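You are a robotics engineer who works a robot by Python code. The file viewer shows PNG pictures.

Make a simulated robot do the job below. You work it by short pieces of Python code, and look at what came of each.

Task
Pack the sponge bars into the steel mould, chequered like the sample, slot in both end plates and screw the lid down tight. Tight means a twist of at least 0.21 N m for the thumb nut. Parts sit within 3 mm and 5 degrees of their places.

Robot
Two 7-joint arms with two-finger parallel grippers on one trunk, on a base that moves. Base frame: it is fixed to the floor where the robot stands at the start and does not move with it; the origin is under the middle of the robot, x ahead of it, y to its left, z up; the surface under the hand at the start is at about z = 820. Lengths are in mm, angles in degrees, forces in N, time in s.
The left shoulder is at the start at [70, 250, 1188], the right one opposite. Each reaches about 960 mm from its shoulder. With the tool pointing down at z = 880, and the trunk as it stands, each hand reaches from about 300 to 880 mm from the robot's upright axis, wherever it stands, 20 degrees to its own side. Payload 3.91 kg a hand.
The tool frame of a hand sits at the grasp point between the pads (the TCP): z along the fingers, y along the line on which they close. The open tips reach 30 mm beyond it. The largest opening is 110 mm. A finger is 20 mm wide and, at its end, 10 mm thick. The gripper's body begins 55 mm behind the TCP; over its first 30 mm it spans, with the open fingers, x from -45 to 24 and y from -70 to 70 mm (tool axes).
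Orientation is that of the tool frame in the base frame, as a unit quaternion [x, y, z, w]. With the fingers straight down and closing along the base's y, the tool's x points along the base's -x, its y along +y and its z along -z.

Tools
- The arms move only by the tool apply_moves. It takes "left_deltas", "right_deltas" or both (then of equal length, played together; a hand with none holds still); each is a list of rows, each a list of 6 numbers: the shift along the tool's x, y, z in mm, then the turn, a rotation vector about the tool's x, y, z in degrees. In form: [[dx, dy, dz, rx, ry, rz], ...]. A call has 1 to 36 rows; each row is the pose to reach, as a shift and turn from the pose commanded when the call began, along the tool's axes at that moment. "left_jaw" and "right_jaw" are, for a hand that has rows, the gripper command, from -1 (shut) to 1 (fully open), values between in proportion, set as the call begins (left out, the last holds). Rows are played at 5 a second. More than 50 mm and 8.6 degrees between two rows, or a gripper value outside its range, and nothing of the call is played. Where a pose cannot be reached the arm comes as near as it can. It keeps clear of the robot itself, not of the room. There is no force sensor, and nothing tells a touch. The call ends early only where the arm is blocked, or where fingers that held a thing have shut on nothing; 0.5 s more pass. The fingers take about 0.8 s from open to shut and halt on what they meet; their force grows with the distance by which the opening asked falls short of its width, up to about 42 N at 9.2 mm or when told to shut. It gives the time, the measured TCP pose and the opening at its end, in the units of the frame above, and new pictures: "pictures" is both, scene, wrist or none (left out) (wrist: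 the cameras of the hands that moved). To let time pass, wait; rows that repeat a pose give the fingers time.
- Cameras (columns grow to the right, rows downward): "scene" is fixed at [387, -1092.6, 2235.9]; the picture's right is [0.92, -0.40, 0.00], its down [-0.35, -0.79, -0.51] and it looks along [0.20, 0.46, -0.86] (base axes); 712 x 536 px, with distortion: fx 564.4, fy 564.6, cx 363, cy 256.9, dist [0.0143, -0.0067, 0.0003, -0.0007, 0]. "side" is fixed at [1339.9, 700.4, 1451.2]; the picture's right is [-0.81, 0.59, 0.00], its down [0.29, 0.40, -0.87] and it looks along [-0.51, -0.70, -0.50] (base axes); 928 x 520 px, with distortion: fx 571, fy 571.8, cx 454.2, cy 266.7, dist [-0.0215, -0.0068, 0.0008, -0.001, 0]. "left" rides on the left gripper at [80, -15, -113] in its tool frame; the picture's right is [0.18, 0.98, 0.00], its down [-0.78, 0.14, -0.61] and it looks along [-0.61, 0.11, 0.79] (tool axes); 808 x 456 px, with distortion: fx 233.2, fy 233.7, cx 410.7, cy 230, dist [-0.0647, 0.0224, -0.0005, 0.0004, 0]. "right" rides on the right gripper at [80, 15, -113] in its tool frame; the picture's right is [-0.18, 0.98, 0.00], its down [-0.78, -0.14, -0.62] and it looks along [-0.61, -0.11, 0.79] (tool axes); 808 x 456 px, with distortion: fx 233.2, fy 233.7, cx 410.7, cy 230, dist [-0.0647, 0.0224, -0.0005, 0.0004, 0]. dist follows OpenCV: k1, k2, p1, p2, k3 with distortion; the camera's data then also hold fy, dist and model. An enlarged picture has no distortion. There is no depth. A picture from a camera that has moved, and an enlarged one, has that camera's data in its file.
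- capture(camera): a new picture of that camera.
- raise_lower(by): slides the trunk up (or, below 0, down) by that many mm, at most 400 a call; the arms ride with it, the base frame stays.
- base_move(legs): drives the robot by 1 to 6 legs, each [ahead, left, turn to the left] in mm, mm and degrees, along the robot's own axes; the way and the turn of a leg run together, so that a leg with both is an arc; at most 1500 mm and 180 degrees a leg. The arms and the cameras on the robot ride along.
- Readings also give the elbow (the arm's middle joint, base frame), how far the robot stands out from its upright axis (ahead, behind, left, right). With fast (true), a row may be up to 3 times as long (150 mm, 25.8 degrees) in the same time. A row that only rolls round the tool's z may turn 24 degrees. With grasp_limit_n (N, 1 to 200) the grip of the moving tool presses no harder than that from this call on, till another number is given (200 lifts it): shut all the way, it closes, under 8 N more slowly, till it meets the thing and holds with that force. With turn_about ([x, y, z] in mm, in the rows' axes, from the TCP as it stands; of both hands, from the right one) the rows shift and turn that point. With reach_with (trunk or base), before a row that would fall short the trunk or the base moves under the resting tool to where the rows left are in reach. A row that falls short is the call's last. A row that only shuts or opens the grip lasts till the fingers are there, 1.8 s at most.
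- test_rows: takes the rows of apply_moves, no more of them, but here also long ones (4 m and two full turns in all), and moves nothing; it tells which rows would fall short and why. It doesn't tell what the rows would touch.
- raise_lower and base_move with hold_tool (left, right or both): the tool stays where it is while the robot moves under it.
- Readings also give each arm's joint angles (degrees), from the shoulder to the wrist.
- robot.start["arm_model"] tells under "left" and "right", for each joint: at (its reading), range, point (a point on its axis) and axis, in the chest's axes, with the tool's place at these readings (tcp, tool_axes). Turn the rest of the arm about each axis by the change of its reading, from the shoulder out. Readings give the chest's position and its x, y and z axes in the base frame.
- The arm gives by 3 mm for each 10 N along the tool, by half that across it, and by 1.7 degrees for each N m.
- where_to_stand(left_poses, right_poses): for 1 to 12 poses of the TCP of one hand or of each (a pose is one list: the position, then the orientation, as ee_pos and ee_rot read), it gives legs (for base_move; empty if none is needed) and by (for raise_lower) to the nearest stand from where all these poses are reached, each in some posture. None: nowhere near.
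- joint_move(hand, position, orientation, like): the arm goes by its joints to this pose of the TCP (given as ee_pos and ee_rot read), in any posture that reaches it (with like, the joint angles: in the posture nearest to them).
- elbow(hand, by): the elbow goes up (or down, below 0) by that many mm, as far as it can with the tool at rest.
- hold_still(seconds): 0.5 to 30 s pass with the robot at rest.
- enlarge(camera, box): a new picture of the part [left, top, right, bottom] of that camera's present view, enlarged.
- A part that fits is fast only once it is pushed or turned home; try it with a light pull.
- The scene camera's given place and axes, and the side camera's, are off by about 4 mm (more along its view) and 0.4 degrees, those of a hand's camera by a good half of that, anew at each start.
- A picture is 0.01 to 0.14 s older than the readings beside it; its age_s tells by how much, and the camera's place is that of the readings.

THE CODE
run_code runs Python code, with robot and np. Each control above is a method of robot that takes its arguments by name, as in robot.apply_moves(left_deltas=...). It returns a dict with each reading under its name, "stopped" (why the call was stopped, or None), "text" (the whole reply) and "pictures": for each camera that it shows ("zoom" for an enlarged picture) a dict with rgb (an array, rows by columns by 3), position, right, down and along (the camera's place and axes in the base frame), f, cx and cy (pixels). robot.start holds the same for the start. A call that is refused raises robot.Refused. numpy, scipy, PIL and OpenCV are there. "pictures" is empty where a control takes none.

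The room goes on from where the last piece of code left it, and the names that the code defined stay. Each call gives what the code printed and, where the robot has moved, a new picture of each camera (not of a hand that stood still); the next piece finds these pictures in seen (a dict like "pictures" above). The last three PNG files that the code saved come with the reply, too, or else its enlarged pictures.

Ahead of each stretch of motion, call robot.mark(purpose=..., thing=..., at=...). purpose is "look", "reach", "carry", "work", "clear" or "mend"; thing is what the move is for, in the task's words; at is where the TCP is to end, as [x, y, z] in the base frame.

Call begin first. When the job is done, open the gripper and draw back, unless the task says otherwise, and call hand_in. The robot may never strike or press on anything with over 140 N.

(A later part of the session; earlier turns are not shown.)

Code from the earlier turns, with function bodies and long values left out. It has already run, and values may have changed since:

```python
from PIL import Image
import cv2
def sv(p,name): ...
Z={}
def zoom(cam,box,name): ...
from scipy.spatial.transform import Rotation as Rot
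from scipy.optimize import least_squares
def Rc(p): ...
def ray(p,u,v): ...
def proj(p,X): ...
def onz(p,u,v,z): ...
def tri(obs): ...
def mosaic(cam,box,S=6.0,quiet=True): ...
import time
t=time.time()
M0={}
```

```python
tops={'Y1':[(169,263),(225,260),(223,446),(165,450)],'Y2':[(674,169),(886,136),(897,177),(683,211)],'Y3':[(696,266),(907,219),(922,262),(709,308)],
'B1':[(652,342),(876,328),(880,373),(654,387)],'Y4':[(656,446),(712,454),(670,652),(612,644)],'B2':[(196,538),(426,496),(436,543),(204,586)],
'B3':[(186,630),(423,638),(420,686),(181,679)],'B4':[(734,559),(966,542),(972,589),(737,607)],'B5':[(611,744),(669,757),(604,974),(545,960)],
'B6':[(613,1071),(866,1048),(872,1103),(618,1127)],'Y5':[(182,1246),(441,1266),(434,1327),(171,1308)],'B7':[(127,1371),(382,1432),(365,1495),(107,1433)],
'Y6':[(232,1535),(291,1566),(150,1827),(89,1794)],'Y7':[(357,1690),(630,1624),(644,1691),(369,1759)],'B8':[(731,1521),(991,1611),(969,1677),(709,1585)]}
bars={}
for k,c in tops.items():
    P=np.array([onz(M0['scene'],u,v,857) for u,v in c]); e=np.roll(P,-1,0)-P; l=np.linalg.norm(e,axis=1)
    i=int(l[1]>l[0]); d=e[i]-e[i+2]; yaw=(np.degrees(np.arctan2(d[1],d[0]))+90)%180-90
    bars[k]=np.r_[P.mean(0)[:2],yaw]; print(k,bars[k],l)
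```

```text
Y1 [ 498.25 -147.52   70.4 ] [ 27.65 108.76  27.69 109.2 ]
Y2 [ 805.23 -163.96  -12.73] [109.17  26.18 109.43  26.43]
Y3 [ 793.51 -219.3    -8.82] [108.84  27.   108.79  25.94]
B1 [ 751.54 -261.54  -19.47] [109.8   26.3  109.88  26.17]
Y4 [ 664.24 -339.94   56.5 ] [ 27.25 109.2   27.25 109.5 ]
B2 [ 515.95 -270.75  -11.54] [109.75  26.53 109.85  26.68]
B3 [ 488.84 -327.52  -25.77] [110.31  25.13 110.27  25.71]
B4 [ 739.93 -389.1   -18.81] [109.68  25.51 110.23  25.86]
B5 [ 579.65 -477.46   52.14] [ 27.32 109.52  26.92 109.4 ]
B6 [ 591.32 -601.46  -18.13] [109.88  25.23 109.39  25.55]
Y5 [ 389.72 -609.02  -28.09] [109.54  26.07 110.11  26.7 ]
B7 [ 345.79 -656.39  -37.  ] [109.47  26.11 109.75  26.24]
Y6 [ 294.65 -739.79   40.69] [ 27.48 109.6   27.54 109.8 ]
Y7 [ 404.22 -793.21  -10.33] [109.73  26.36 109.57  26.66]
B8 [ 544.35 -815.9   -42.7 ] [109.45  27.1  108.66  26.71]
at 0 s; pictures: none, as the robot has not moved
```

```python
PTS={
'studA':{'scene':(328.5,649),'side':(817,214),'right':(1498,792.5),'left':(142,69)},
'studB':{'scene':(315,1083),'side':(701,70),'right':(883,692.5)},
'b++':{'scene':(515,726),'side':(653,476),'right':(1439,796),'left':(642,372)},
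'b+-':{'scene':(516,1202),'side':(542,286),'right':(911,711)},
'b--':{'scene':(166,1214),'right':(916,340)},
'matA':{'scene':(167,166),'right':(2380,540),'left':(1662,438)},
'matB':{'scene':(61,1858),'right':(82,56)},
'matC':{'scene':(1077,1817),'right':(406,980),'side':(39,176)},
'Y1a':{'scene':(169,263),'right':(2233,554),'left':(1455,342),'side':(1256,674)},
'Y1b':{'scene':(225,260),'right':(2187,621),'left':(1426,421),'side':(1189,682)},
'Y1c':{'scene':(223,446),'right':(1924,578),'left':(1114,232)},
'Y1d':{'scene':(165,450),'right':(1961,508),'left':(1129,141),'side':(1144,551)},
'Y4a':{'scene':(712,454),'left':(983,762),'side':(497,609)},
'Y4b':{'scene':(670,652),'left':(705,591),'side':(501,490),'right':(1458,945)},
'Y4c':{'scene':(612,644),'left':(721,543),'side':(568,489),'right':(1485,903)},
'B5a':{'scene':(669,757),'left':(541,514),'side':(479,437),'right':(1345,926)},
'B5b':{'scene':(604,974),'left':(138,250),'side':(503,341),'right':(1130,839)},
'B5c':{'scene':(545,960),'left':(145,184),'side':(563,342),'right':(1156,793)},
'B4a':{'scene':(966,542),'left':(837,893),'side':(175,585)},
'B4b':{'scene':(972,589),'left':(775,871),'side':(164,552)},
'B6a':{'scene':(866,1048),'right':(1024,1008),'left':(97,496)},
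'B6b':{'scene':(872,1103),'right':(967,1003),'side':(232,310)},
'B8a':{'scene':(991,1611),'right':(522,996),'side':(108,169)},
'B8b':{'scene':(969,1677),'right':(462,975),'side':(121,149)},
'Y7a':{'scene':(644,1691),'right':(389,751),'side':(367,130)},
'Y7b':{'scene':(369,1759),'right':(248,491),'side':(558,102)},
'Y6a':{'scene':(150,1827),'right':(82,212)},
'Y6b':{'scene':(291,1566),'right':(454,438)},
'sa1':{'scene':(295,117),'right':(2312,843),'left':(1398,627),'side':(1119,526)},
'sa2':{'scene':(414,82),'right':(2250,964),'left':(1392,784),'side':(986,568)},
'sa3':{'scene':(385,348),'left':(947,528),'side':(889,395)},
'h1':{'scene':(507,1385.5),'right':(726.5,661),'side':(519.5,246.5)},
'h2':{'scene':(979.5,1365),'side':(124,281.5)},
'n1':{'scene':(640,276),'side':(648,763)},
'n2':{'scene':(843,484.5),'side':(333,638.5),'left':(952,838)},
}
def corr(p,c):
    """camera corrected by c = shift (camera axes) and rotvec in degrees (camera axes)"""
    R=Rc(p); q=dict(p); q['position']=np.array(p['position'])+R@c[:3]; R2=R@Rot.from_rotvec(np.radians(c[3:6])).as_matrix()
    q['right'],q['down'],q['along']=R2.T; return q
cams=['scene','side','right','left']; names=list(PTS)
X0=np.array([tri([(M0[c],*uv) for c,uv in PTS[n].items()])[0] for n in names])
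sig={'scene':np.array([3,3,5,.3,.3,.3]),'side':np.array([3,3,5,.3,.3,.3]),'right':np.array([1.6,1.6,2.5,.2,.2,.2]),'left':np.array([1.6,1.6,2.5,.2,.2,.2])}
def res(x):
    C=x[:24].reshape(4,6);X=x[24:-1].reshape(-1,3);r=[]
    for i,c in enumerate(cams):
        q=corr(M0[c],C[i]); idx=[j for j,n in enumerate(names) if c in PTS[n]]
        r.append(((proj(q,X[idx])-np.array([PTS[names[j]][c] for j in idx]))/1.0).ravel()); r.append(C[i]/sig[c])
    r.append(np.array([(X[j,2]-x[-1])/0.2 for j,n in enumerate(names) if n[0] in 'YB']))
    return np.concatenate(r)
s=least_squares(res,np.r_[np.zeros(24),X0.ravel(),857],loss='soft_l1')
print(s.x[:24].reshape(4,6),s.x[-1],np.std(s.fun))
CC={c:s.x[:24].reshape(4,6)[i] for i,c in enumerate(cams)}
P3=dict(zip(names,s.x[24:-1].reshape(-1,3)))
for n in names: print(n,P3[n])
cov=np.linalg.inv(s.jac.T@s.jac); print(np.sqrt(np.diag(cov))[:30])
```

```text
[[-1.   -0.94  3.45 -0.08  0.21 -0.19]
 [-0.77  3.84  0.94  0.03  0.1  -0.43]
 [-1.03  1.12 -5.7  -0.02  0.21  0.34]
 [ 0.4  -0.47  0.9  -0.05  0.13  0.03]] 854.403283961922 0.7628668817249035
studA [ 498.1  -381.68  947.56]
studB [ 425.62 -565.82  947.37]
b++ [ 572.87 -394.55  840.43]
b+- [ 489.19 -607.2   840.47]
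b-- [ 350.94 -552.63  841.19]
matA [528.57 -17.17 826.22]
matB [ 229.63 -779.05  826.45]
matC [ 600.31 -924.81  826.32]
Y1a [507.91 -94.99 854.31]
Y1b [ 533.96 -104.16  854.48]
Y1c [ 496.9  -207.1   854.47]
Y1d [ 471.54 -197.98  854.41]
Y4a [ 710.37 -303.76  854.36]
Y4b [ 649.81 -394.62  854.41]
Y4c [ 627.13 -379.64  854.36]
B5a [ 628.69 -444.48  854.36]
B5b [ 561.02 -530.6   854.37]
B5c [ 540.14 -513.87  854.39]
B4a [ 800.64 -396.21  854.34]
B4b [ 791.77 -421.61  854.52]
B6a [ 652.02 -608.    854.42]
B6b [ 643.73 -633.26  854.49]
B8a [ 599.07 -844.4   854.3 ]
B8b [ 580.6  -864.17  854.43]
Y7a [ 460.66 -817.99  854.46]
Y7b [ 353.21 -798.43  854.48]
Y6a [ 267.01 -787.81  854.32]
Y6b [ 350.07 -716.5   854.38]
sa1 [582.88 -96.01 934.8 ]
sa2 [642.34 -98.23 934.55]
sa3 [ 576.63 -235.39  934.24]
h1 [ 457.04 -676.81  832.2 ]
h2 [ 641.74 -747.86  831.95]
n1 [ 721.11 -187.27  842.76]
n2 [ 763.93 -338.22  843.03]
[2.57 2.37 4.16 0.09 0.09 0.11 2.43 2.76 3.57 0.05 0.09 0.08 1.47 1.44 2.31 0.08 0.09 0.08 1.33 1.33 2.16 0.09 0.11 0.09 1.74 1.35 2.2  1.89 1.63 2.28]
at 0 s; pictures: none, as the robot has not moved
```

```python
st=robot.start
def pose(r,h): return np.array(r[h+'_ee_pos'],float),Rot.from_quat(r[h+'_ee_rot']).as_matrix()
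for h in('right','left'):
    p,R=pose(st,h)
    T=np.array([[10,-55,30],[-10,-55,30],[10,55,30],[-10,55,30]])
    print(h,R.T@(M0[h]['position']-p)); print(proj(M0[h],T@R.T+p)); print(proj(corr(M0[h],CC[h]),T@R.T+p))
zoom('side',[470,0,640,170],'g1')
zoom('right',[250,150,570,330],'g2')
zoom('left',[250,150,570,330],'g3')
```

```text
right [  80.27   14.23 -114.13]
[[ 870.31  689.19]
 [ 920.83  804.06]
 [1670.66  558.28]
 [1665.97  691.26]]
[[ 884.81  688.93]
 [ 933.17  800.19]
 [1656.98  558.65]
 [1653.7   686.83]]
left [  80.76  -15.78 -113.9 ]
[[1374.3   722.25]
 [1377.59  828.13]
 [2013.21  825.49]
 [1972.37  917.06]]
[[1367.41  722.83]
 [1371.14  829.31]
 [2010.33  826.49]
 [1969.39  918.36]]
g1 (518, 928, 3) {'position': array([1339.9,  700.4, 1451.2]), 'right': array([-0.81,  0.59,  0.  ]), 'down': array([ 0.29,  0.4 , -0.87]), 'along': array([-0.51, -0.7 , -0.5 ]), 'f': 1717.9, 'cx': 157.7, 'cy': 809.3, 'age_s': 0.105}
g2 (455, 808, 3) {'position': array([ 272.3, -419.7, 1258.3]), 'right': array([0.18, 0.98, 0.  ]), 'down': array([ 0.78, -0.14,  0.61]), 'along': array([ 0.6 , -0.11, -0.79]), 'f': 568.4, 'cx': 406.1, 'cy': 201.8, 'age_s': 0.104}
g3 (455, 808, 3) {'position': array([ 462.5,  -20.2, 1251.9]), 'right': array([-0.18,  0.98,  0.  ]), 'down': array([0.78, 0.14, 0.61]), 'along': array([ 0.6 ,  0.11, -0.79]), 'f': 568.4, 'cx': 406.1, 'cy': 201.8, 'age_s': 0.126}
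at 0 s; pictures: g1.png, g2.png, g3.png
```

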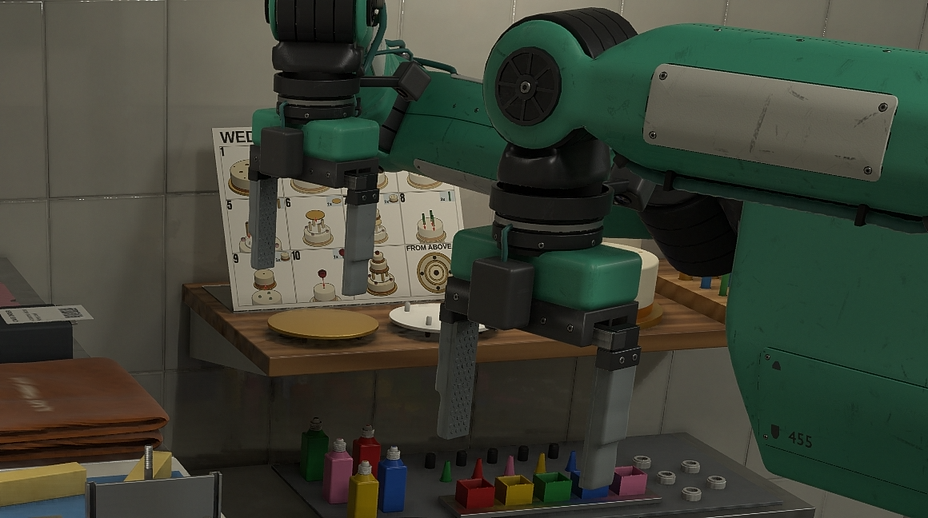

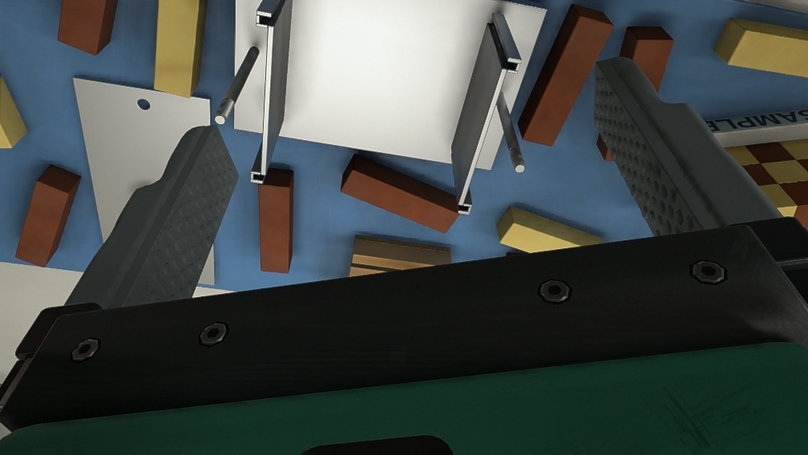

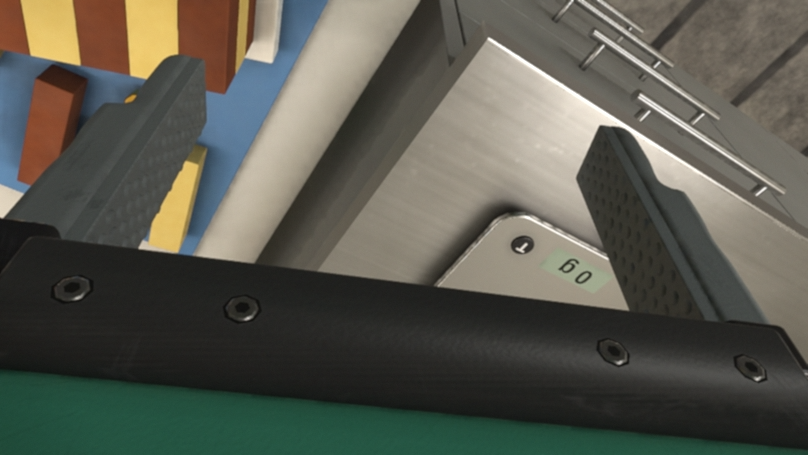

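```python
G={}
G['side']=mosaic('side',[478,20,625,155],S=8)
G['scL']=mosaic('scene',[195,60,285,140],S=8)
G['scR']=mosaic('scene',[195,235,260,320],S=8)
for k in G: sv(G[k],'g_'+k+'.png')
T=np.array([[10,-55,30],[-10,-55,30],[10,55,30],[-10,55,30],[10,65,30],[-10,65,30],[10,-65,30],[-10,-65,30]])
for k,c,hs in(('side','side',('left','right')),('scL','scene',('left',)),('scR','scene',('right',))):
    for h in hs:
        p,R=pose(st,h); print(k,h,proj(corr(G[k],CC[c]),T@R.T+p).round(1).tolist())
```

```text
side left [[648.9, 991.5], [590.1, 1006.0], [996.7, 1112.8], [937.0, 1129.5], [1030.9, 1124.7], [971.1, 1141.7], [619.7, 981.3], [560.9, 995.6]]
side right [[132.8, 546.9], [85.7, 554.3], [356.0, 610.3], [308.0, 618.6], [377.5, 616.4], [329.4, 624.8], [113.6, 541.4], [66.7, 548.8]]
scL left [[472.1, 672.3], [530.3, 653.7], [369.4, 445.7], [425.9, 428.3], [360.4, 425.8], [416.8, 408.6], [481.8, 693.7], [540.2, 675.0]]
scR right [[293.7, 565.6], [364.0, 539.2], [179.9, 244.1], [247.8, 219.7], [170.0, 216.1], [237.7, 191.9], [304.5, 596.2], [375.0, 569.5]]
at 0 s; pictures: g_side.png, g_scL.png, g_scR.png
```

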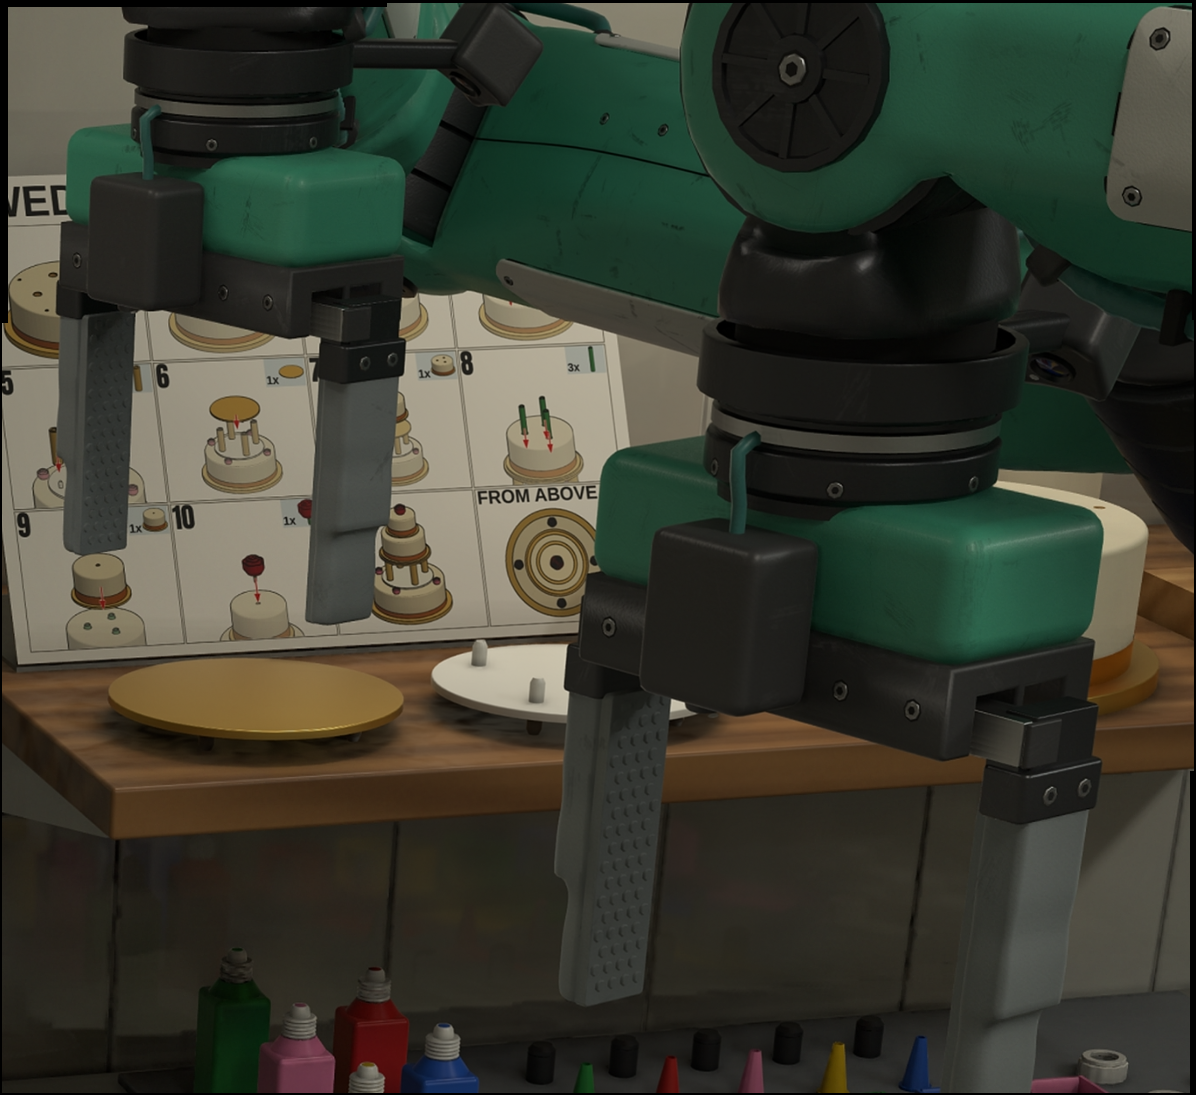

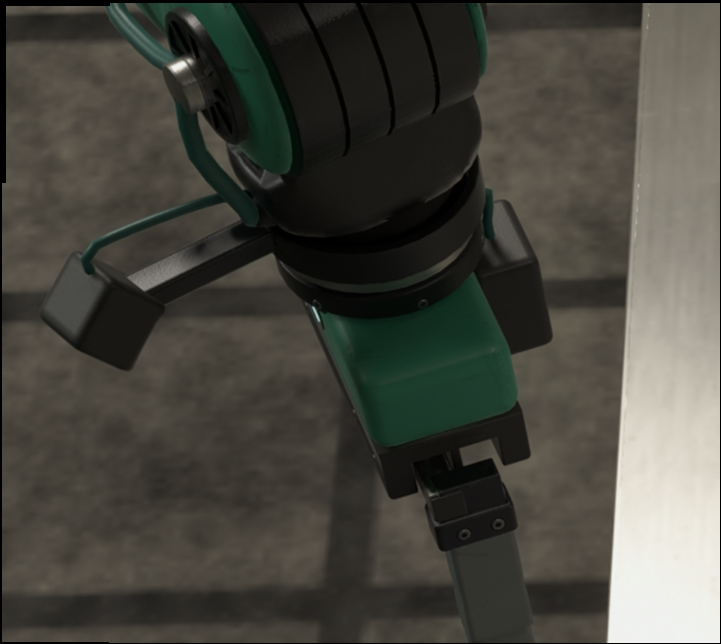

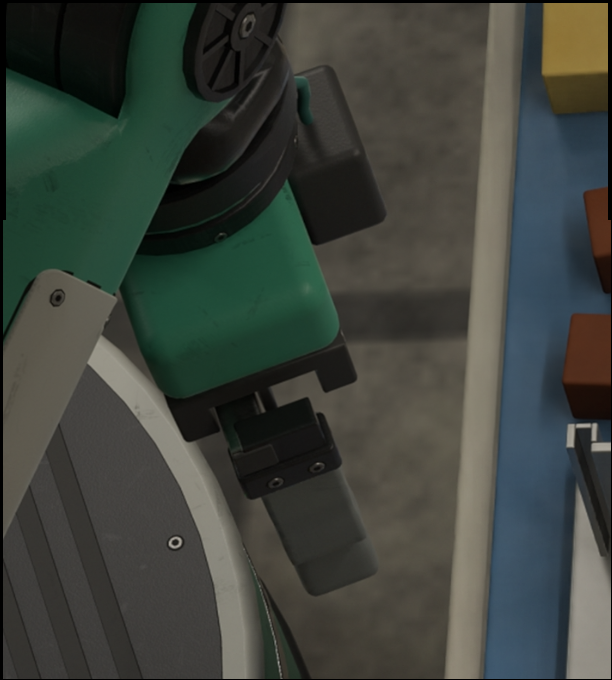

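```python
# gripper landmarks: (view, hand, kind, sx, sy, uv)
GL=[(G['side'],'side','left','f',-1,1,(1049.5,795)),(G['side'],'side','left','f',1,1,(1085,788)),(G['side'],'side','right','f',-1,1,(364.5,363)),(G['side'],'side','right','f',1,1,(393,359.5)),
(G['side'],'side','left','b2',-1,-1,(609,627)),(G['side'],'side','left','b1',-1,1,(840.5,690.5)),(G['side'],'side','left','b2',-1,1,(912.5,709.5)),
(G['side'],'side','right','b2',-1,-1,(77,260)),(G['side'],'side','right','b1',-1,1,(223,293)),(G['side'],'side','right','b2',-1,1,(268.5,302)),
(G['scL'],'scene','left','f',1,-1,(464.5,534.5)),(G['scL'],'scene','left','f',-1,-1,(498.5,524)),(G['scR'],'scene','right','f',1,-1,(276,482.5)),(G['scR'],'scene','right','f',-1,-1,(317.5,467.5)),
(Z['g2'],'right','right','b2',1,-1,(86,349.5)),(Z['g2'],'right','right','b1',1,-1,(213.5,333.5)),(Z['g2'],'right','right','b1',1,1,(554,291)),(Z['g2'],'right','right','b2',1,1,(708,272)),
(Z['g3'],'left','left','b2',1,-1,(72,289)),(Z['g3'],'left','left','b1',1,-1,(241.5,308.5)),(Z['g3'],'left','left','b1',1,1,(613,352)),(Z['g3'],'left','left','b2',1,1,(750.5,368)),
(Z['g2'],'right','right','t',-1,-1,(238.5,176)),(Z['g2'],'right','right','t',1,-1,(216,124)),(Z['g2'],'right','right','t',1,1,(595,61)),(Z['g2'],'right','right','t',-1,1,(593.5,124)),
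(Z['g3'],'left','left','t',1,-1,(204.5,57)),(Z['g3'],'left','left','t',-1,-1,(206.5,124)),(Z['g3'],'left','left','t',1,1,(601,123)),(Z['g3'],'left','left','t',-1,1,(575,178)),
(G['side'],'side','left','t',1,-1,(643,993)),(G['side'],'side','left','t',-1,-1,(583,1007)),(G['side'],'side','right','t',1,-1,(127,548)),(G['side'],'side','right','t',-1,-1,(80,555))]
def gpt(g,kind,sx,sy,w=110):
    if kind=='f': return np.array([sx*g[0],sy*(w/2+g[1]),g[2]])
    if kind=='b1': return np.array([sx*g[3],sy*g[4],g[6]])
    if kind=='b2': return np.array([sx*g[3],sy*g[5],g[6]])
    if kind=='t': return np.array([sx*10,sy*w/2,30.])
NOM={}
for h,sg in(('left',-1),('right',1)):
    p,R=pose(st,h); NOM[h]=(R.T@(M0[h]['position']-p),R.T@Rc(M0[h])); print(h,NOM[h][0],NOM[h][1].T.round(4).tolist())
def res2(x):
    C=x[:24].reshape(4,6);g=x[24:31];dp=x[31:43].reshape(2,6)
    r=[res(np.r_[x[:24],x[43:]]),(dp/np.array([.2,.2,.2,.06,.06,.06])).ravel()]
    for v,c,h,kind,sx,sy,uv in GL:
        p,R=pose(st,h); d=dp[int(h=='right')]; R=R@Rot.from_rotvec(np.radians(d[3:])).as_matrix()
        r.append((proj(corr(v,C[cams.index(c)]),p+d[:3]+R@gpt(g,kind,sx,sy))[0]-uv)/(1.5 if kind=='t' else .6))
    return np.concatenate(r)
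s2=least_squares(res2,np.r_[s.x[:24],6,18,-42,24,25,46,-63,np.zeros(12),s.x[24:]],loss='soft_l1')
print(s2.x[:24].reshape(4,6),s2.x[24:31],s2.x[31:43],s2.x[-1]); print(s2.fun[-2*len(GL):].reshape(-1,2).T)
CC={c:s2.x[:24].reshape(4,6)[i] for i,c in enumerate(cams)}
P3=dict(zip(names,s2.x[43:-1].reshape(-1,3)))
for n in names: print(n,P3[n])
cov=np.linalg.inv(s2.jac.T@s2.jac); print(np.sqrt(np.diag(cov))[:49])
zoom('right',[335,125,385,175],'ra');zoom('right',[425,145,475,195],'rb');zoom('right',[340,200,450,240],'rc')
```

```text
left [  80.76  -15.78 -113.9 ] [[0.1753, 0.9845, -0.0019], [-0.7766, 0.1371, -0.6149], [-0.6051, 0.1092, 0.7886]]
right [  80.27   14.23 -114.13] [[-0.1769, 0.9842, 0.0017], [-0.7776, -0.1387, -0.6133], [-0.6034, -0.1098, 0.7899]]
[[-3.24 -0.89  4.47 -0.07  0.24 -0.15]
 [-0.34  3.95  0.58  0.03  0.15 -0.43]
 [ 0.09 -0.35 -6.28 -0.05  0.17  0.36]
 [ 1.45 -1.17  0.66 -0.02  0.1   0.04]] [  5.6   16.47 -48.32  23.09  25.13  45.79 -63.82] [-0.15 -0.03 -0.01 -0.07 -0.01  0.08  0.22  0.    0.03 -0.02  0.01  0.02] 854.3960573262445
[[ 0.41 -1.14  0.88 -0.59  0.19  0.28 -0.01 -0.06  0.47 -1.03  0.24  0.9  -0.85 -0.01 -0.05  0.29  0.23 -0.39 -0.32  0.04 -0.04  0.29  2.37  1.59 -1.31 -1.17
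   1.61  1.89 -1.72 -0.88  0.41  1.14  0.1   0.06]
 [ 0.91 -0.56 -0.05 -0.45  0.21 -0.55  0.38  0.94 -0.99  0.19  0.24 -0.19  0.71 -0.36  0.57  0.43 -0.21 -0.79  0.44  0.58 -0.48 -0.66  0.74 -0.35 -0.21 -1.01
   1.35 -0.23 -0.29  0.22 -0.6  -0.33 -0.42 -0.15]]
studA [ 496.85 -380.7   947.53]
studB [ 424.26 -564.66  947.33]
b++ [ 571.56 -393.63  840.46]
b+- [ 487.77 -606.09  840.53]
b-- [ 349.67 -551.43  841.12]
matA [527.55 -16.44 826.  ]
matB [ 228.28 -777.65  826.4 ]
matC [ 598.62 -923.64  826.4 ]
Y1a [506.8  -94.23 854.29]
Y1b [ 532.8  -103.38  854.46]
Y1c [ 495.74 -206.28  854.45]
Y1d [ 470.34 -197.12  854.41]
Y4a [ 709.08 -302.97  854.33]
Y4b [ 648.47 -393.75  854.4 ]
Y4c [ 625.82 -378.76  854.35]
B5a [ 627.34 -443.58  854.35]
B5b [ 559.64 -529.63  854.38]
B5c [ 538.75 -512.9   854.4 ]
B4a [ 799.29 -395.46  854.31]
B4b [ 790.42 -420.8   854.5 ]
B6a [ 650.57 -607.06  854.42]
B6b [ 642.26 -632.27  854.49]
B8a [ 597.47 -843.29  854.3 ]
B8b [ 579.01 -863.06  854.43]
Y7a [ 459.12 -816.78  854.47]
Y7b [ 351.74 -797.1   854.48]
Y6a [ 265.62 -786.41  854.31]
Y6b [ 348.68 -715.21  854.36]
sa1 [581.7  -95.25 934.69]
sa2 [641.13 -97.51 934.44]
sa3 [ 575.44 -234.49  934.26]
h1 [ 455.6  -675.64  832.27]
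h2 [ 640.16 -746.85  831.96]
n1 [ 719.89 -186.52  842.68]
n2 [ 762.61 -337.47  842.93]
[1.32 1.39 1.45 0.06 0.05 0.05 1.18 0.8  1.49 0.03 0.05 0.05 0.23 0.34 0.38 0.05 0.04 0.04 0.22 0.31 0.34 0.06 0.04 0.05 0.09 0.25 0.26 0.21 0.07 0.11 0.24
 0.26 0.2  0.17 0.06 0.06 0.08 0.32 0.2  0.17 0.05 0.06 0.06 0.4  0.35 0.42 0.5  0.45 0.56]
ra (455, 808, 3) {'position': array([ 272.3, -419.7, 1258.3]), 'right': array([0.18, 0.98, 0.  ]), 'down': array([ 0.78, -0.14,  0.61]), 'along': array([ 0.6 , -0.11, -0.79]), 'f': 2056.9, 'cx': 858.2, 'cy': 941.0, 'age_s': 0.104}
rb (455, 808, 3) {'position': array([ 272.3, -419.7, 1258.3]), 'right': array([0.18, 0.98, 0.  ]), 'down': array([ 0.78, -0.14,  0.61]), 'along': array([ 0.6 , -0.11, -0.79]), 'f': 2087.5, 'cx': 48.9, 'cy': 768.1, 'age_s': 0.104}
rc (455, 808, 3) {'position': array([ 272.3, -419.7, 1258.3]), 'right': array([0.18, 0.98, 0.  ]), 'down': array([ 0.78, -0.14,  0.61]), 'along': array([ 0.6 , -0.11, -0.79]), 'f': 1703.7, 'cx': 520.1, 'cy': 300.7, 'age_s': 0.104}
at 0 s; pictures: ra.png, rb.png, rc.png
```

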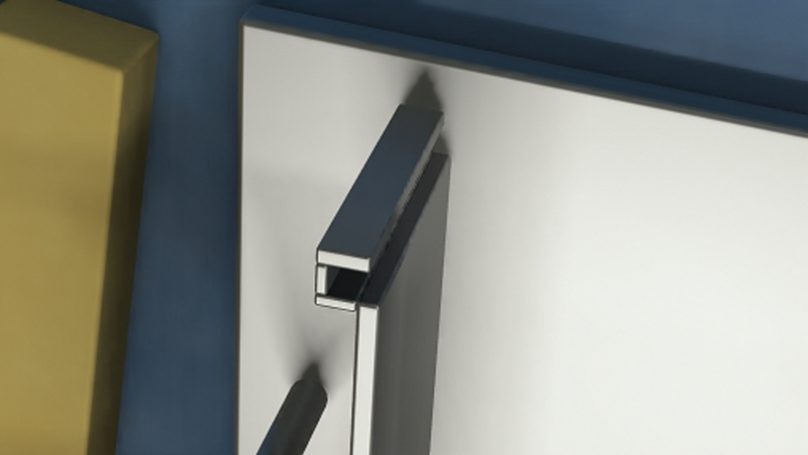

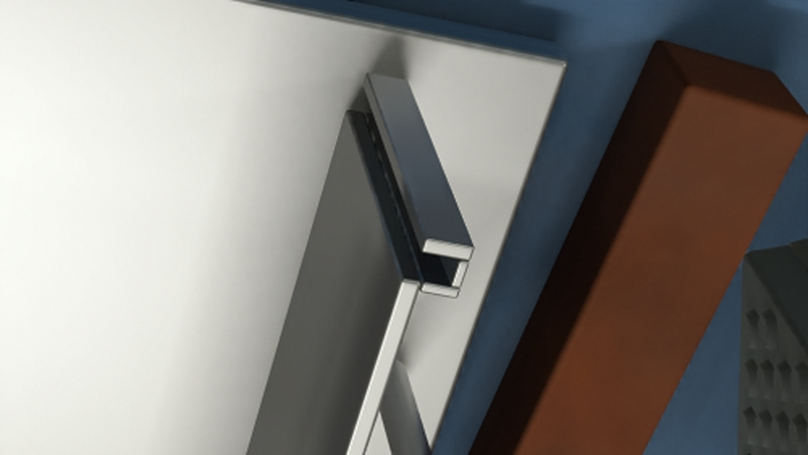

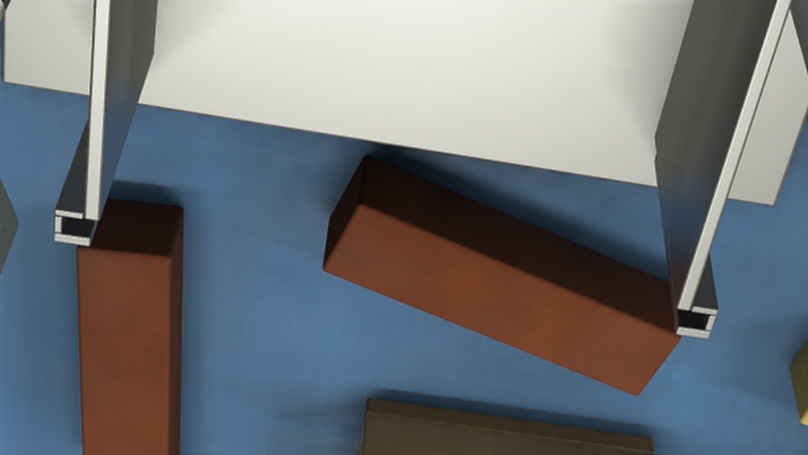

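```python
camof={'s':'scene','d':'side','r':'right','l':'left'}
def V(n):
    if n in M0: return corr(M0[n],CC[n])
    return corr(Z[n],CC[camof[n[0]]])
def T3(*obs): 
    X,e=tri([(V(n),u,v) for n,u,v in obs]); return X,e
MO=(P3['studA']+P3['studB'])/2; MO[2]=0
d=P3['studA']-P3['studB']; MY=np.degrees(np.arctan2(d[1],d[0]))-90
def Rz(a): return Rot.from_euler('z',a,degrees=True).as_matrix()
def toM(X): return (np.array(X)-MO)@Rz(MY)
def frM(X): return np.array(X,float)@Rz(MY).T+MO
print(MO,MY,np.linalg.norm(d))
for n in('b++','b+-','b--'): print(n,toM(P3[n]))
def show(l,*obs):
    X,e=T3(*obs); print(l,toM(X),e); return X
show('wall- top inner near',('ra',378,307),('scene',186,1051))
show('wall- top inner far',('rc',98,220),('scene',461,1041),('side',595,147))
show('wall+ top inner near',('rb',403,281),('scene',202,734))
show('wall+ top inner far',('rc',678,309),('scene',464,725))
show('wall+ bot inner near',('rb',348,110),('scene',225,813))
show('wall+ bot inner far',('rc',655,140),('scene',476,806))
show('wall- bot inner far',('rc',154,56),('side',596,311))
show('post outer near+ top inner corner',('rb',426,239),('scene',184,730))
show('post outer near- top outer corner',('ra',318,248),('scene',165,1073))
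for z in(840.6,):
  for n,u,v in(('ra',450,154),('rb',348,110),('rc',655,140),('rc',154,56),('ra',244,24),('rb',566,63),('rc',4,82),('rc',774,205),('ra',443,112),('ra',401,104),('rb',367,73),('rb',406,79)): print(n,u,v,toM(onz(V(n),u,v,z)))
for z in(924,):
  for n,u,v in(('ra',378,307),('ra',359,304),('ra',318,248),('ra',370,258),('ra',369,272),('ra',327,266),('ra',325,296),('ra',356,302),('ra',315,304),('rb',403,281),('rb',420,283),('rb',426,239),('rb',422,252),('rb',459,260),('rb',451,288),('rb',473,247),('rc',98,220),('rc',62,216),('rc',61,234),('rc',90,238),('rc',678,309),('rc',712,314),('rc',706,331),('rc',678,327)): print(n,u,v,toM(onz(V(n),u,v,z)))
show('tab1 top+',('scene',794,695),('side',339,254),('left',276,697))
show('tab1 top-',('scene',797,777),('side',322,221),('left',116,637))
show('tab1 bot+',('side',339,299),('left',344,676))
show('tab2 top+',('scene',909,691),('side',217,264),('left',312,806))
show('tab2 top-',('scene',914,773),('side',204,231),('left',165,755))
show('tab2 bot+',('side',218,310),('left',373,781))
show('pl2 top+',('scene',899,593),('left',568,850))
show('pl2 bot+',('side',249,544),('left',718,765))
show('pl1 bot+',('side',369,529),('left',718,678))
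show('knob',('scene',743.5,1356),('side',323,218))
zoom('side',[375,230,460,280],'dn');zoom('scene',[350,255,405,345],'sr');zoom('side',[355,165,410,232],'dr')
```

```text
[ 460.56 -472.68    0.  ] -21.535958377081343 197.76038284781535
b++ [ 74.23 114.28 840.46]
b+- [  74.29 -114.11  840.53]
b-- [ -74.24 -113.96  841.12]
wall- top inner near [-56.38 -73.03 922.02] [0.19 0.19]
wall- top inner far [ 56.53 -72.96 922.58] [0.21 0.18 0.21]
wall+ top inner near [-56.51  72.87 922.5 ] [0.33 0.33]
wall+ top inner far [ 56.62  73.09 922.4 ] [0.17 0.17]
wall+ bot inner near [-57.21  72.77 843.21] [0.02 0.02]
wall+ bot inner far [ 56.39  72.55 843.14] [0.31 0.31]
wall- bot inner far [ 57.03 -72.27 842.1 ] [0.23 0.23]
post outer near+ top inner corner [-64.51  74.85 922.3 ] [0. 0.]
post outer near- top outer corner [-64.62 -82.93 922.83] [0.19 0.19]
ra 450 154 [-56.61 -72.92 840.6 ]
rb 348 110 [-56.32  73.37 840.6 ]
rc 655 140 [ 58.1  73.4 840.6]
rc 154 56 [ 57.69 -72.35 840.6 ]
ra 244 24 [ -73.6  -113.69  840.6 ]
rb 566 63 [-74.2  114.23 840.6 ]
rc 4 82 [  74.31 -113.74  840.6 ]
rc 774 205 [ 73.81 114.28 840.6 ]
ra 443 112 [-64.5  -74.88 840.6 ]
ra 401 104 [-64.44 -83.12 840.6 ]
rb 367 73 [-64.47  75.02 840.6 ]
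rb 406 79 [-64.81  83.21 840.6 ]
ra 378 307 [-57.07 -72.6  924.  ]
ra 359 304 [-56.98 -75.75 924.  ]
ra 318 248 [-65.23 -82.84 924.  ]
ra 370 258 [-65.19 -74.34 924.  ]
ra 369 272 [-62.79 -74.38 924.  ]
ra 327 266 [-62.47 -81.27 924.  ]
ra 325 296 [-57.27 -81.4  924.  ]
ra 356 302 [-57.23 -76.26 924.  ]
ra 315 304 [-55.57 -83.   924.  ]
rb 403 281 [-56.97  72.77 924.  ]
rb 420 283 [-57.17  75.8  924.  ]
rb 426 239 [-65.18  74.37 924.  ]
rb 422 252 [-62.77  74.41 924.  ]
rb 459 260 [-62.58  81.16 924.  ]
rb 451 288 [-57.31  81.41 924.  ]
rb 473 247 [-65.33  82.79 924.  ]
rc 98 220 [ 55.38 -72.54 924.  ]
rc 62 216 [ 55.83 -81.15 924.  ]
rc 61 234 [ 61.31 -81.22 924.  ]
rc 90 238 [ 61.2  -74.22 924.  ]
rc 678 309 [ 55.52  72.82 924.  ]
rc 712 314 [ 55.46  81.72 924.  ]
rc 706 331 [ 61.13  81.66 924.  ]
rc 678 327 [ 61.2   74.28 924.  ]
tab1 top+ [199.45  74.9  937.63] [0.4  0.69 0.56]
tab1 top- [199.67  35.37 937.8 ] [0.43 0.14 0.4 ]
tab1 bot+ [199.82  75.61 917.87] [0.01 0.01]
tab2 top+ [249.48  75.01 937.56] [0.29 0.14 0.38]
tab2 top- [249.57  35.51 937.72] [0.51 0.25 0.4 ]
tab2 bot+ [250.17  75.01 917.24] [0.17 0.17]
pl2 top+ [249.66 135.66 916.04] [0.45 0.45]
pl2 bot+ [250.41 134.75 838.22] [0.19 0.19]
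pl1 bot+ [200.14 134.96 838.79] [0.63 0.63]
knob [ 168.62 -188.93  856.31] [0.06 0.06]
dn (518, 928, 3) {'position': array([1339.9,  700.4, 1451.2]), 'right': array([-0.81,  0.59,  0.  ]), 'down': array([ 0.29,  0.4 , -0.87]), 'along': array([-0.51, -0.7 , -0.5 ]), 'f': 5929.3, 'cx': 844.9, 'cy': 380.5, 'age_s': 0.105}
sr (539, 712, 3) {'position': array([  387. , -1092.6,  2235.9]), 'right': array([ 0.92, -0.4 ,  0.  ]), 'down': array([-0.35, -0.79, -0.51]), 'along': array([ 0.2 ,  0.46, -0.86]), 'f': 3382.0, 'cx': 269.0, 'cy': 11.4, 'age_s': 0.096}
dr (518, 928, 3) {'position': array([1339.9,  700.4, 1451.2]), 'right': array([-0.81,  0.59,  0.  ]), 'down': array([ 0.29,  0.4 , -0.87]), 'along': array([-0.51, -0.7 , -0.5 ]), 'f': 4416.9, 'cx': 1019.2, 'cy': 786.7, 'age_s': 0.105}
at 0 s; pictures: dn.png, sr.png, dr.png
```

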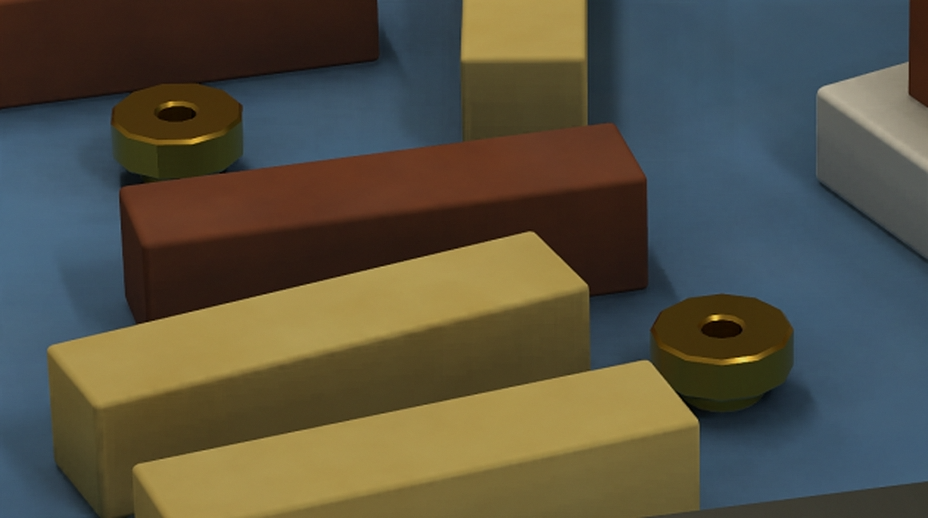

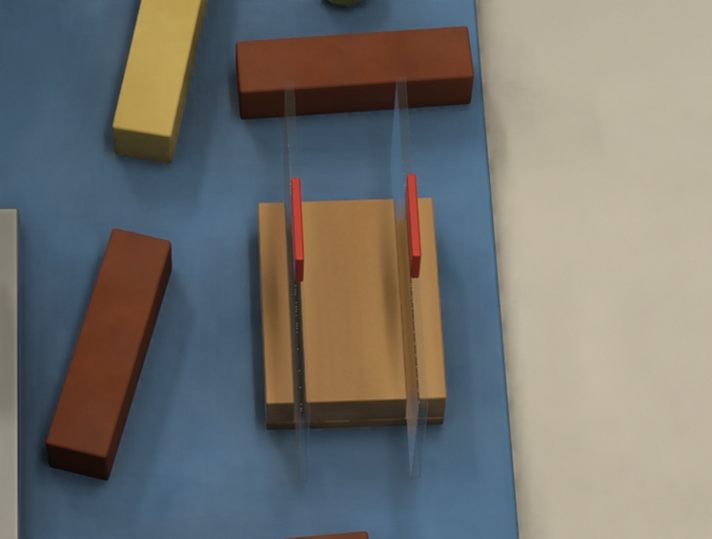

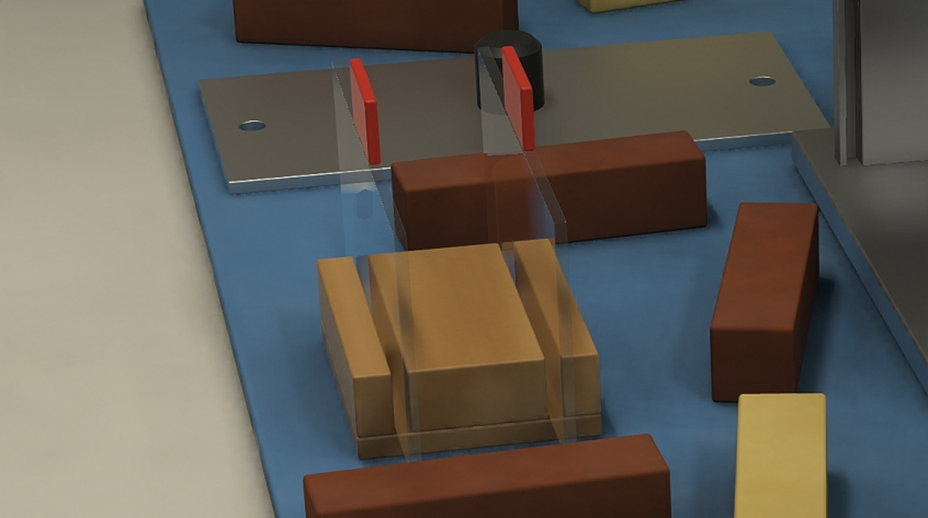

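```python
from scipy.ndimage import map_coordinates, gaussian_filter1d
def box(c,R,size,r=0.): return dict(c=np.array(c,float),R=np.array(R,float),h=np.array(size,float)/2,r=r)
EDG=[(a,s1,s2) for a in range(3) for s1 in(-1,1) for s2 in(-1,1)]
def edge_pts(b,e,t):
    a,s1,s2=e; i,j=[k for k in range(3) if k!=a]; t=np.atleast_1d(t)
    L=np.zeros((len(t),3)); L[:,a]=t*b['h'][a]; L[:,i]=s1*(b['h'][i]-b['r']); L[:,j]=s2*(b['h'][j]-b['r'])
    return L@b['R'].T+b['c'], b['R'][:,i]*s1, b['R'][:,j]*s2
def hidden(o,P,boxes,grow=0.8):
    H=np.zeros(len(P),bool)
    for b in boxes:
        a=(o-b['c'])@b['R']; d=(P-o)@b['R']; h=b['h']+b.get('grow',grow)
        with np.errstate(divide='ignore',invalid='ignore'):
            t1=(-h-a)/d; t2=(h-a)/d
        tn=np.minimum(t1,t2).max(1); tf=np.maximum(t1,t2).min(1)
        H|=(tn<tf)&(tn<1-1.5/np.linalg.norm(P-o,axis=1))&(tf>0)
    return H
def edge_line(v,b,e,sil):
    P,n1,n2=edge_pts(b,e,[-1,1]); o=v['position']
    if not sil: P=P+b['r']*(n1+n2)/2**.5
    N=np.cross(P[0]-o,P[1]-o); N/=np.linalg.norm(N)
    if sil:
        if N@(n1+n2)<0: N=-N
        P=P+b['r']*N
    return P
def measure(v,boxes,occ,rng_mm,inner=False,step=4.,minc=2.0):
    img=v['rgb']; o=v['position']; out=[]
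    for k,b in boxes.items():
        others=[x for kk,x in boxes.items() if kk!=k]+occ
        for e in b.get('edges',EDG):
            ln=2*b['h'][e[0]]; n=max(2,int((ln-5)/step)); t=np.linspace(-1,1,n)*max(0.3,1-6/ln)
            P,n1,n2=edge_pts(b,e,t); dv=o-P.mean(0); dv/=np.linalg.norm(dv); f1,f2=n1@dv,n2@dv
            if max(f1,f2)<=0.02: continue
            sil=min(f1,f2)<=0
            if not sil and not(inner or b.get('inner')): continue
            if not sil and min(f1,f2)<0.12: continue
            Q=edge_line(v,b,e,sil); P=Q[0]+(Q[1]-Q[0])*((t+1)/2)[:,None]
            dep=(P-o)@v['along']
            if dep.min()<20: continue
            uv=proj(v,P); d=uv[-1]-uv[0]
            if np.linalg.norm(d)<3: continue
            d/=np.linalg.norm(d); nn=np.array([-d[1],d[0]])
            ok=~hidden(o,P,others)&(uv[:,0]>12)&(uv[:,1]>12)&(uv[:,0]<img.shape[1]-12)&(uv[:,1]<img.shape[0]-12)
            pts=[];sc=[]
            for q,z in zip(uv[ok],dep[ok]):
                ppm=v['f']/z; R=max(3,rng_mm*ppm); ss=np.arange(-R-2,R+2.01,.5); al=np.linspace(-1,1,5)*max(1.5,ppm)
                g=q+ss[:,None,None]*nn+al[None,:,None]*d
                pr=cv2.remap(img,g[...,0].astype(np.float32),g[...,1].astype(np.float32),cv2.INTER_LINEAR).astype(float).mean(1)
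                gr=np.linalg.norm(gaussian_filter1d(pr,1.8,axis=0,order=1,mode='nearest'),axis=1)*2
                w=gr*np.exp(-.5*(ss/(R*.9))**2); i=int(np.argmax(w))
                while 0<i<len(ss)-1 and max(gr[i-1],gr[i+1])>gr[i]: i+=1 if gr[i+1]>gr[i-1] else -1
                if i<3 or i>len(ss)-4 or gr[i]<minc: continue
                den=gr[i-1]-2*gr[i]+gr[i+1]; off=ss[i]+(.25*(gr[i-1]-gr[i+1])/den if den else 0)
                pts.append(q+off*nn); sc.append(ppm)
            if pts: out.append((k,e,sil,np.array(pts),np.array(sc)))
    return out
def eres(v,boxes,ms,mm=False):
    r=[]; R=Rc(v)
    for k,e,sil,pts,sc in ms:
        c=(edge_line(v,boxes[k],e,sil)-v['position'])@R; N=np.cross(c[0],c[1]); N/=np.linalg.norm(N[:2])
        x=(pts[:,0]-v['cx'])*N[0]+(pts[:,1]-v['cy'])*N[1]+v['f']*N[2]
        r.append(x/sc if mm else x)
    return np.concatenate(r) if r else np.zeros(0)
def draw(v,boxes,name,ms=None,crop=None,scale=1,occ=[]):
    im=cv2.resize(v['rgb'],None,fx=scale,fy=scale,interpolation=cv2.INTER_CUBIC) if scale!=1 else v['rgb'].copy()
    S=lambda q:tuple(np.round(((np.array(q)+.5)*scale-.5)*8).astype(int).tolist())
    for k,b in boxes.items():
        for e in EDG:
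            P,n1,n2=edge_pts(dict(b,r=0),e,np.linspace(-1,1,max(3,int(b['h'][e[0]])))); dv=v['position']-P.mean(0)
            if max(n1@dv,n2@dv)<=0 or ((P-v['position'])@v['along']).min()<15: continue
            uv=proj(v,P); H=hidden(v['position'],P,[x for kk,x in boxes.items() if kk!=k]+occ,0)
            for i in range(0,len(P)-1,2 if len(P)>5 else 1):
                if not(H[i] or H[i+1]): cv2.line(im,S(uv[i]),S(uv[i+1]),(0,255,0),1,cv2.LINE_AA,3)
    for m in ms or []:
        for q in m[3]: cv2.circle(im,S(q),10,(255,0,255),-1,cv2.LINE_AA,3)
    if crop is not None: c=[int(x*scale) for x in crop]; im=im[max(0,c[1]):c[3],max(0,c[0]):c[2]]
    if name: Image.fromarray(im).save(name)
    return im
def grip_boxes(p,R,w):
    B=[box(p+R@[0,0,-80],R,[48,120,50]),box(p+R@[-33,0,-76],R,[24,40,42]),box(p+R@[0,0,-170],R,[84,84,140]),box(p+R@[95,17,-132],R,[1,1,1])]
    for s in(-1,1):
        B+=[box(p+R@[0,s*(w/2+5),15],R,[20,10,30]),box(p+R@[0,s*(w/2+7),-21],R,[21,14,42]),box(p+R@[0,s*(w/2+8),-55],R,[26,18,26])]
    for b in B: b['grow']=1.2
    return B
def mould_boxes(m):
    cx,cy,yaw,zb,zt,wi,wl,ba,bb=m; R=Rz(yaw); o=np.array([cx,cy,0]); B={}
    B['base']=box(o+[0,0,zb-6],R,[2*ba,2*bb,12],.5)
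    zc=(zb+zt)/2;H=zt-zb
    for s in(-1,1):
        B['w%d'%s]=box(o+R@[0,s*(wi+1.5),zc],R,[2*wl,3,H],.3); B['w%d'%s]['inner']=True
        for t in(-1,1):
            B['po%d%d'%(s,t)]=box(o+R@[t*(wl+6.8),s*(wi+6),zc],R,[2.5,8.4,H],.3)
            B['pb%d%d'%(s,t)]=box(o+R@[t*(wl+2.75),s*(wi+9.4),zc],R,[5.5,1.7,H],.3)
            B['pi%d%d'%(s,t)]=box(o+R@[t*(wl-.9),s*(wi+6.6),zc],R,[1.8,7.2,H],.3)
    return B
bn=list(bars)
def scene_model(x):
    zm,L,W,Hh=x[24:28]; B={}
    for i,k in enumerate(bn):
        b=x[37+3*i:40+3*i]; B[k]=box([b[0],b[1],zm+Hh/2],Rz(b[2]),[L,W,Hh],1.0)
    B.update(mould_boxes(x[28:37])); return B
for k,c in tops.items():
    P=np.array([onz(V('scene'),u,v,854.4) for u,v in c]); bars[k][:2]=P.mean(0)[:2]
sc_=(P3['sa2']+P3['sa3'])/2; sy_=-2.4
OCC=[box([sc_[0],sc_[1],892],Rz(sy_),[61,141,86]),box([sc_[0],sc_[1],838],Rz(sy_),[92,172,24]),box(frM([225,55,842]),Rz(MY),[82,102,32])]
occ0=OCC+grip_boxes(*pose(st,'left'),110)+grip_boxes(*pose(st,'right'),110)
x=np.r_[np.ravel([CC[c] for c in cams]),826.5,110,28,28,MO[0],MO[1],MY,840.6,922.4,73,56.5,74.5,114.5,np.ravel([bars[k] for k in bn]),s2.x[24:43]]
def gres(C,g,dp):
    r=[(dp/np.array([.2,.2,.2,.06,.06,.06])).ravel()]
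    for v,c,h,kind,sx,sy,uv in GL:
        p,R=pose(st,h); d=dp[int(h=='right')]; R=R@Rot.from_rotvec(np.radians(d[3:])).as_matrix()
        r.append((proj(corr(v,C[cams.index(c)]),p+d[:3]+R@gpt(g,kind,sx,sy))[0]-uv)/(2.5 if kind=='t' else .6))
    return np.concatenate(r)
t0=time.time()
for rng in(2.0,1.2):
    B=scene_model(x); C=x[:24].reshape(4,6)
    MS=[[m for m in measure(corr(M0[c],C[i]),B,occ0,rng,step=5) if m[0][0]!='p'] for i,c in enumerate(cams)]
    def f(x):
        B=scene_model(x);C=x[:24].reshape(4,6)
        return np.concatenate([eres(corr(M0[c],C[i]),B,MS[i])/1.2 for i,c in enumerate(cams)]+[C[i]/sig[c] for i,c in enumerate(cams)]+[gres(C,x[-19:-12],x[-12:].reshape(2,6))])
    s3=least_squares(f,x,loss='cauchy',max_nfev=8,x_scale='jac'); x=s3.x; print(time.time()-t0,np.median(abs(s3.fun)),len(s3.fun))
print(x[:24].reshape(4,6),x[24:37],x[-19:]); print(x[37:82].reshape(-1,3)-np.array([bars[k] for k in bn]))
XS=x.copy()
B=scene_model(x); C=x[:24].reshape(4,6)
draw(corr(M0['right'],C[2]),B,'o1.png',MS[2],crop=[500,250,1800,1050]);draw(corr(M0['side'],C[1]),B,'o2.png',MS[1]);
```

```text
15.181720972061157 0.14307871694713076 3187
30.398462533950806 0.12333825794200948 3139
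[[-3.14 -0.71  4.39 -0.07  0.25 -0.15]
 [-0.03  3.33  1.76  0.02  0.13 -0.41]
 [ 0.03 -0.64 -6.45 -0.09  0.18  0.35]
 [ 1.5  -1.18  0.51 -0.02  0.09  0.06]] [ 827.4   109.62   27.71   27.74  460.3  -472.63  -21.52  840.82  922.21   72.8    56.67   74.29  114.07] [  5.67  16.47 -48.12  23.18  25.2   45.9  -63.75  -0.01   0.03   0.02  -0.11   0.     0.13   0.16  -0.03  -0.06  -0.03   0.01   0.01]
[[-0.19 -0.6  -0.1 ]
 [-0.16 -0.48  0.21]
 [-0.09 -0.53  0.66]
 [-0.08 -0.72  0.33]
 [-0.21 -0.01 -0.34]
 [-0.31 -0.22  0.37]
 [-0.55 -0.6   0.02]
 [ 0.13 -0.52 -0.22]
 [-0.1  -0.01 -0.24]
 [-0.22 -0.95  0.03]
 [-0.24 -0.56 -0.09]
 [-0.26  0.    0.03]
 [-0.16  0.21 -0.2 ]
 [-0.1  -0.31 -0.08]
 [ 0.17 -0.13  0.29]]
at 0 s; pictures: o1.png, o2.png
```

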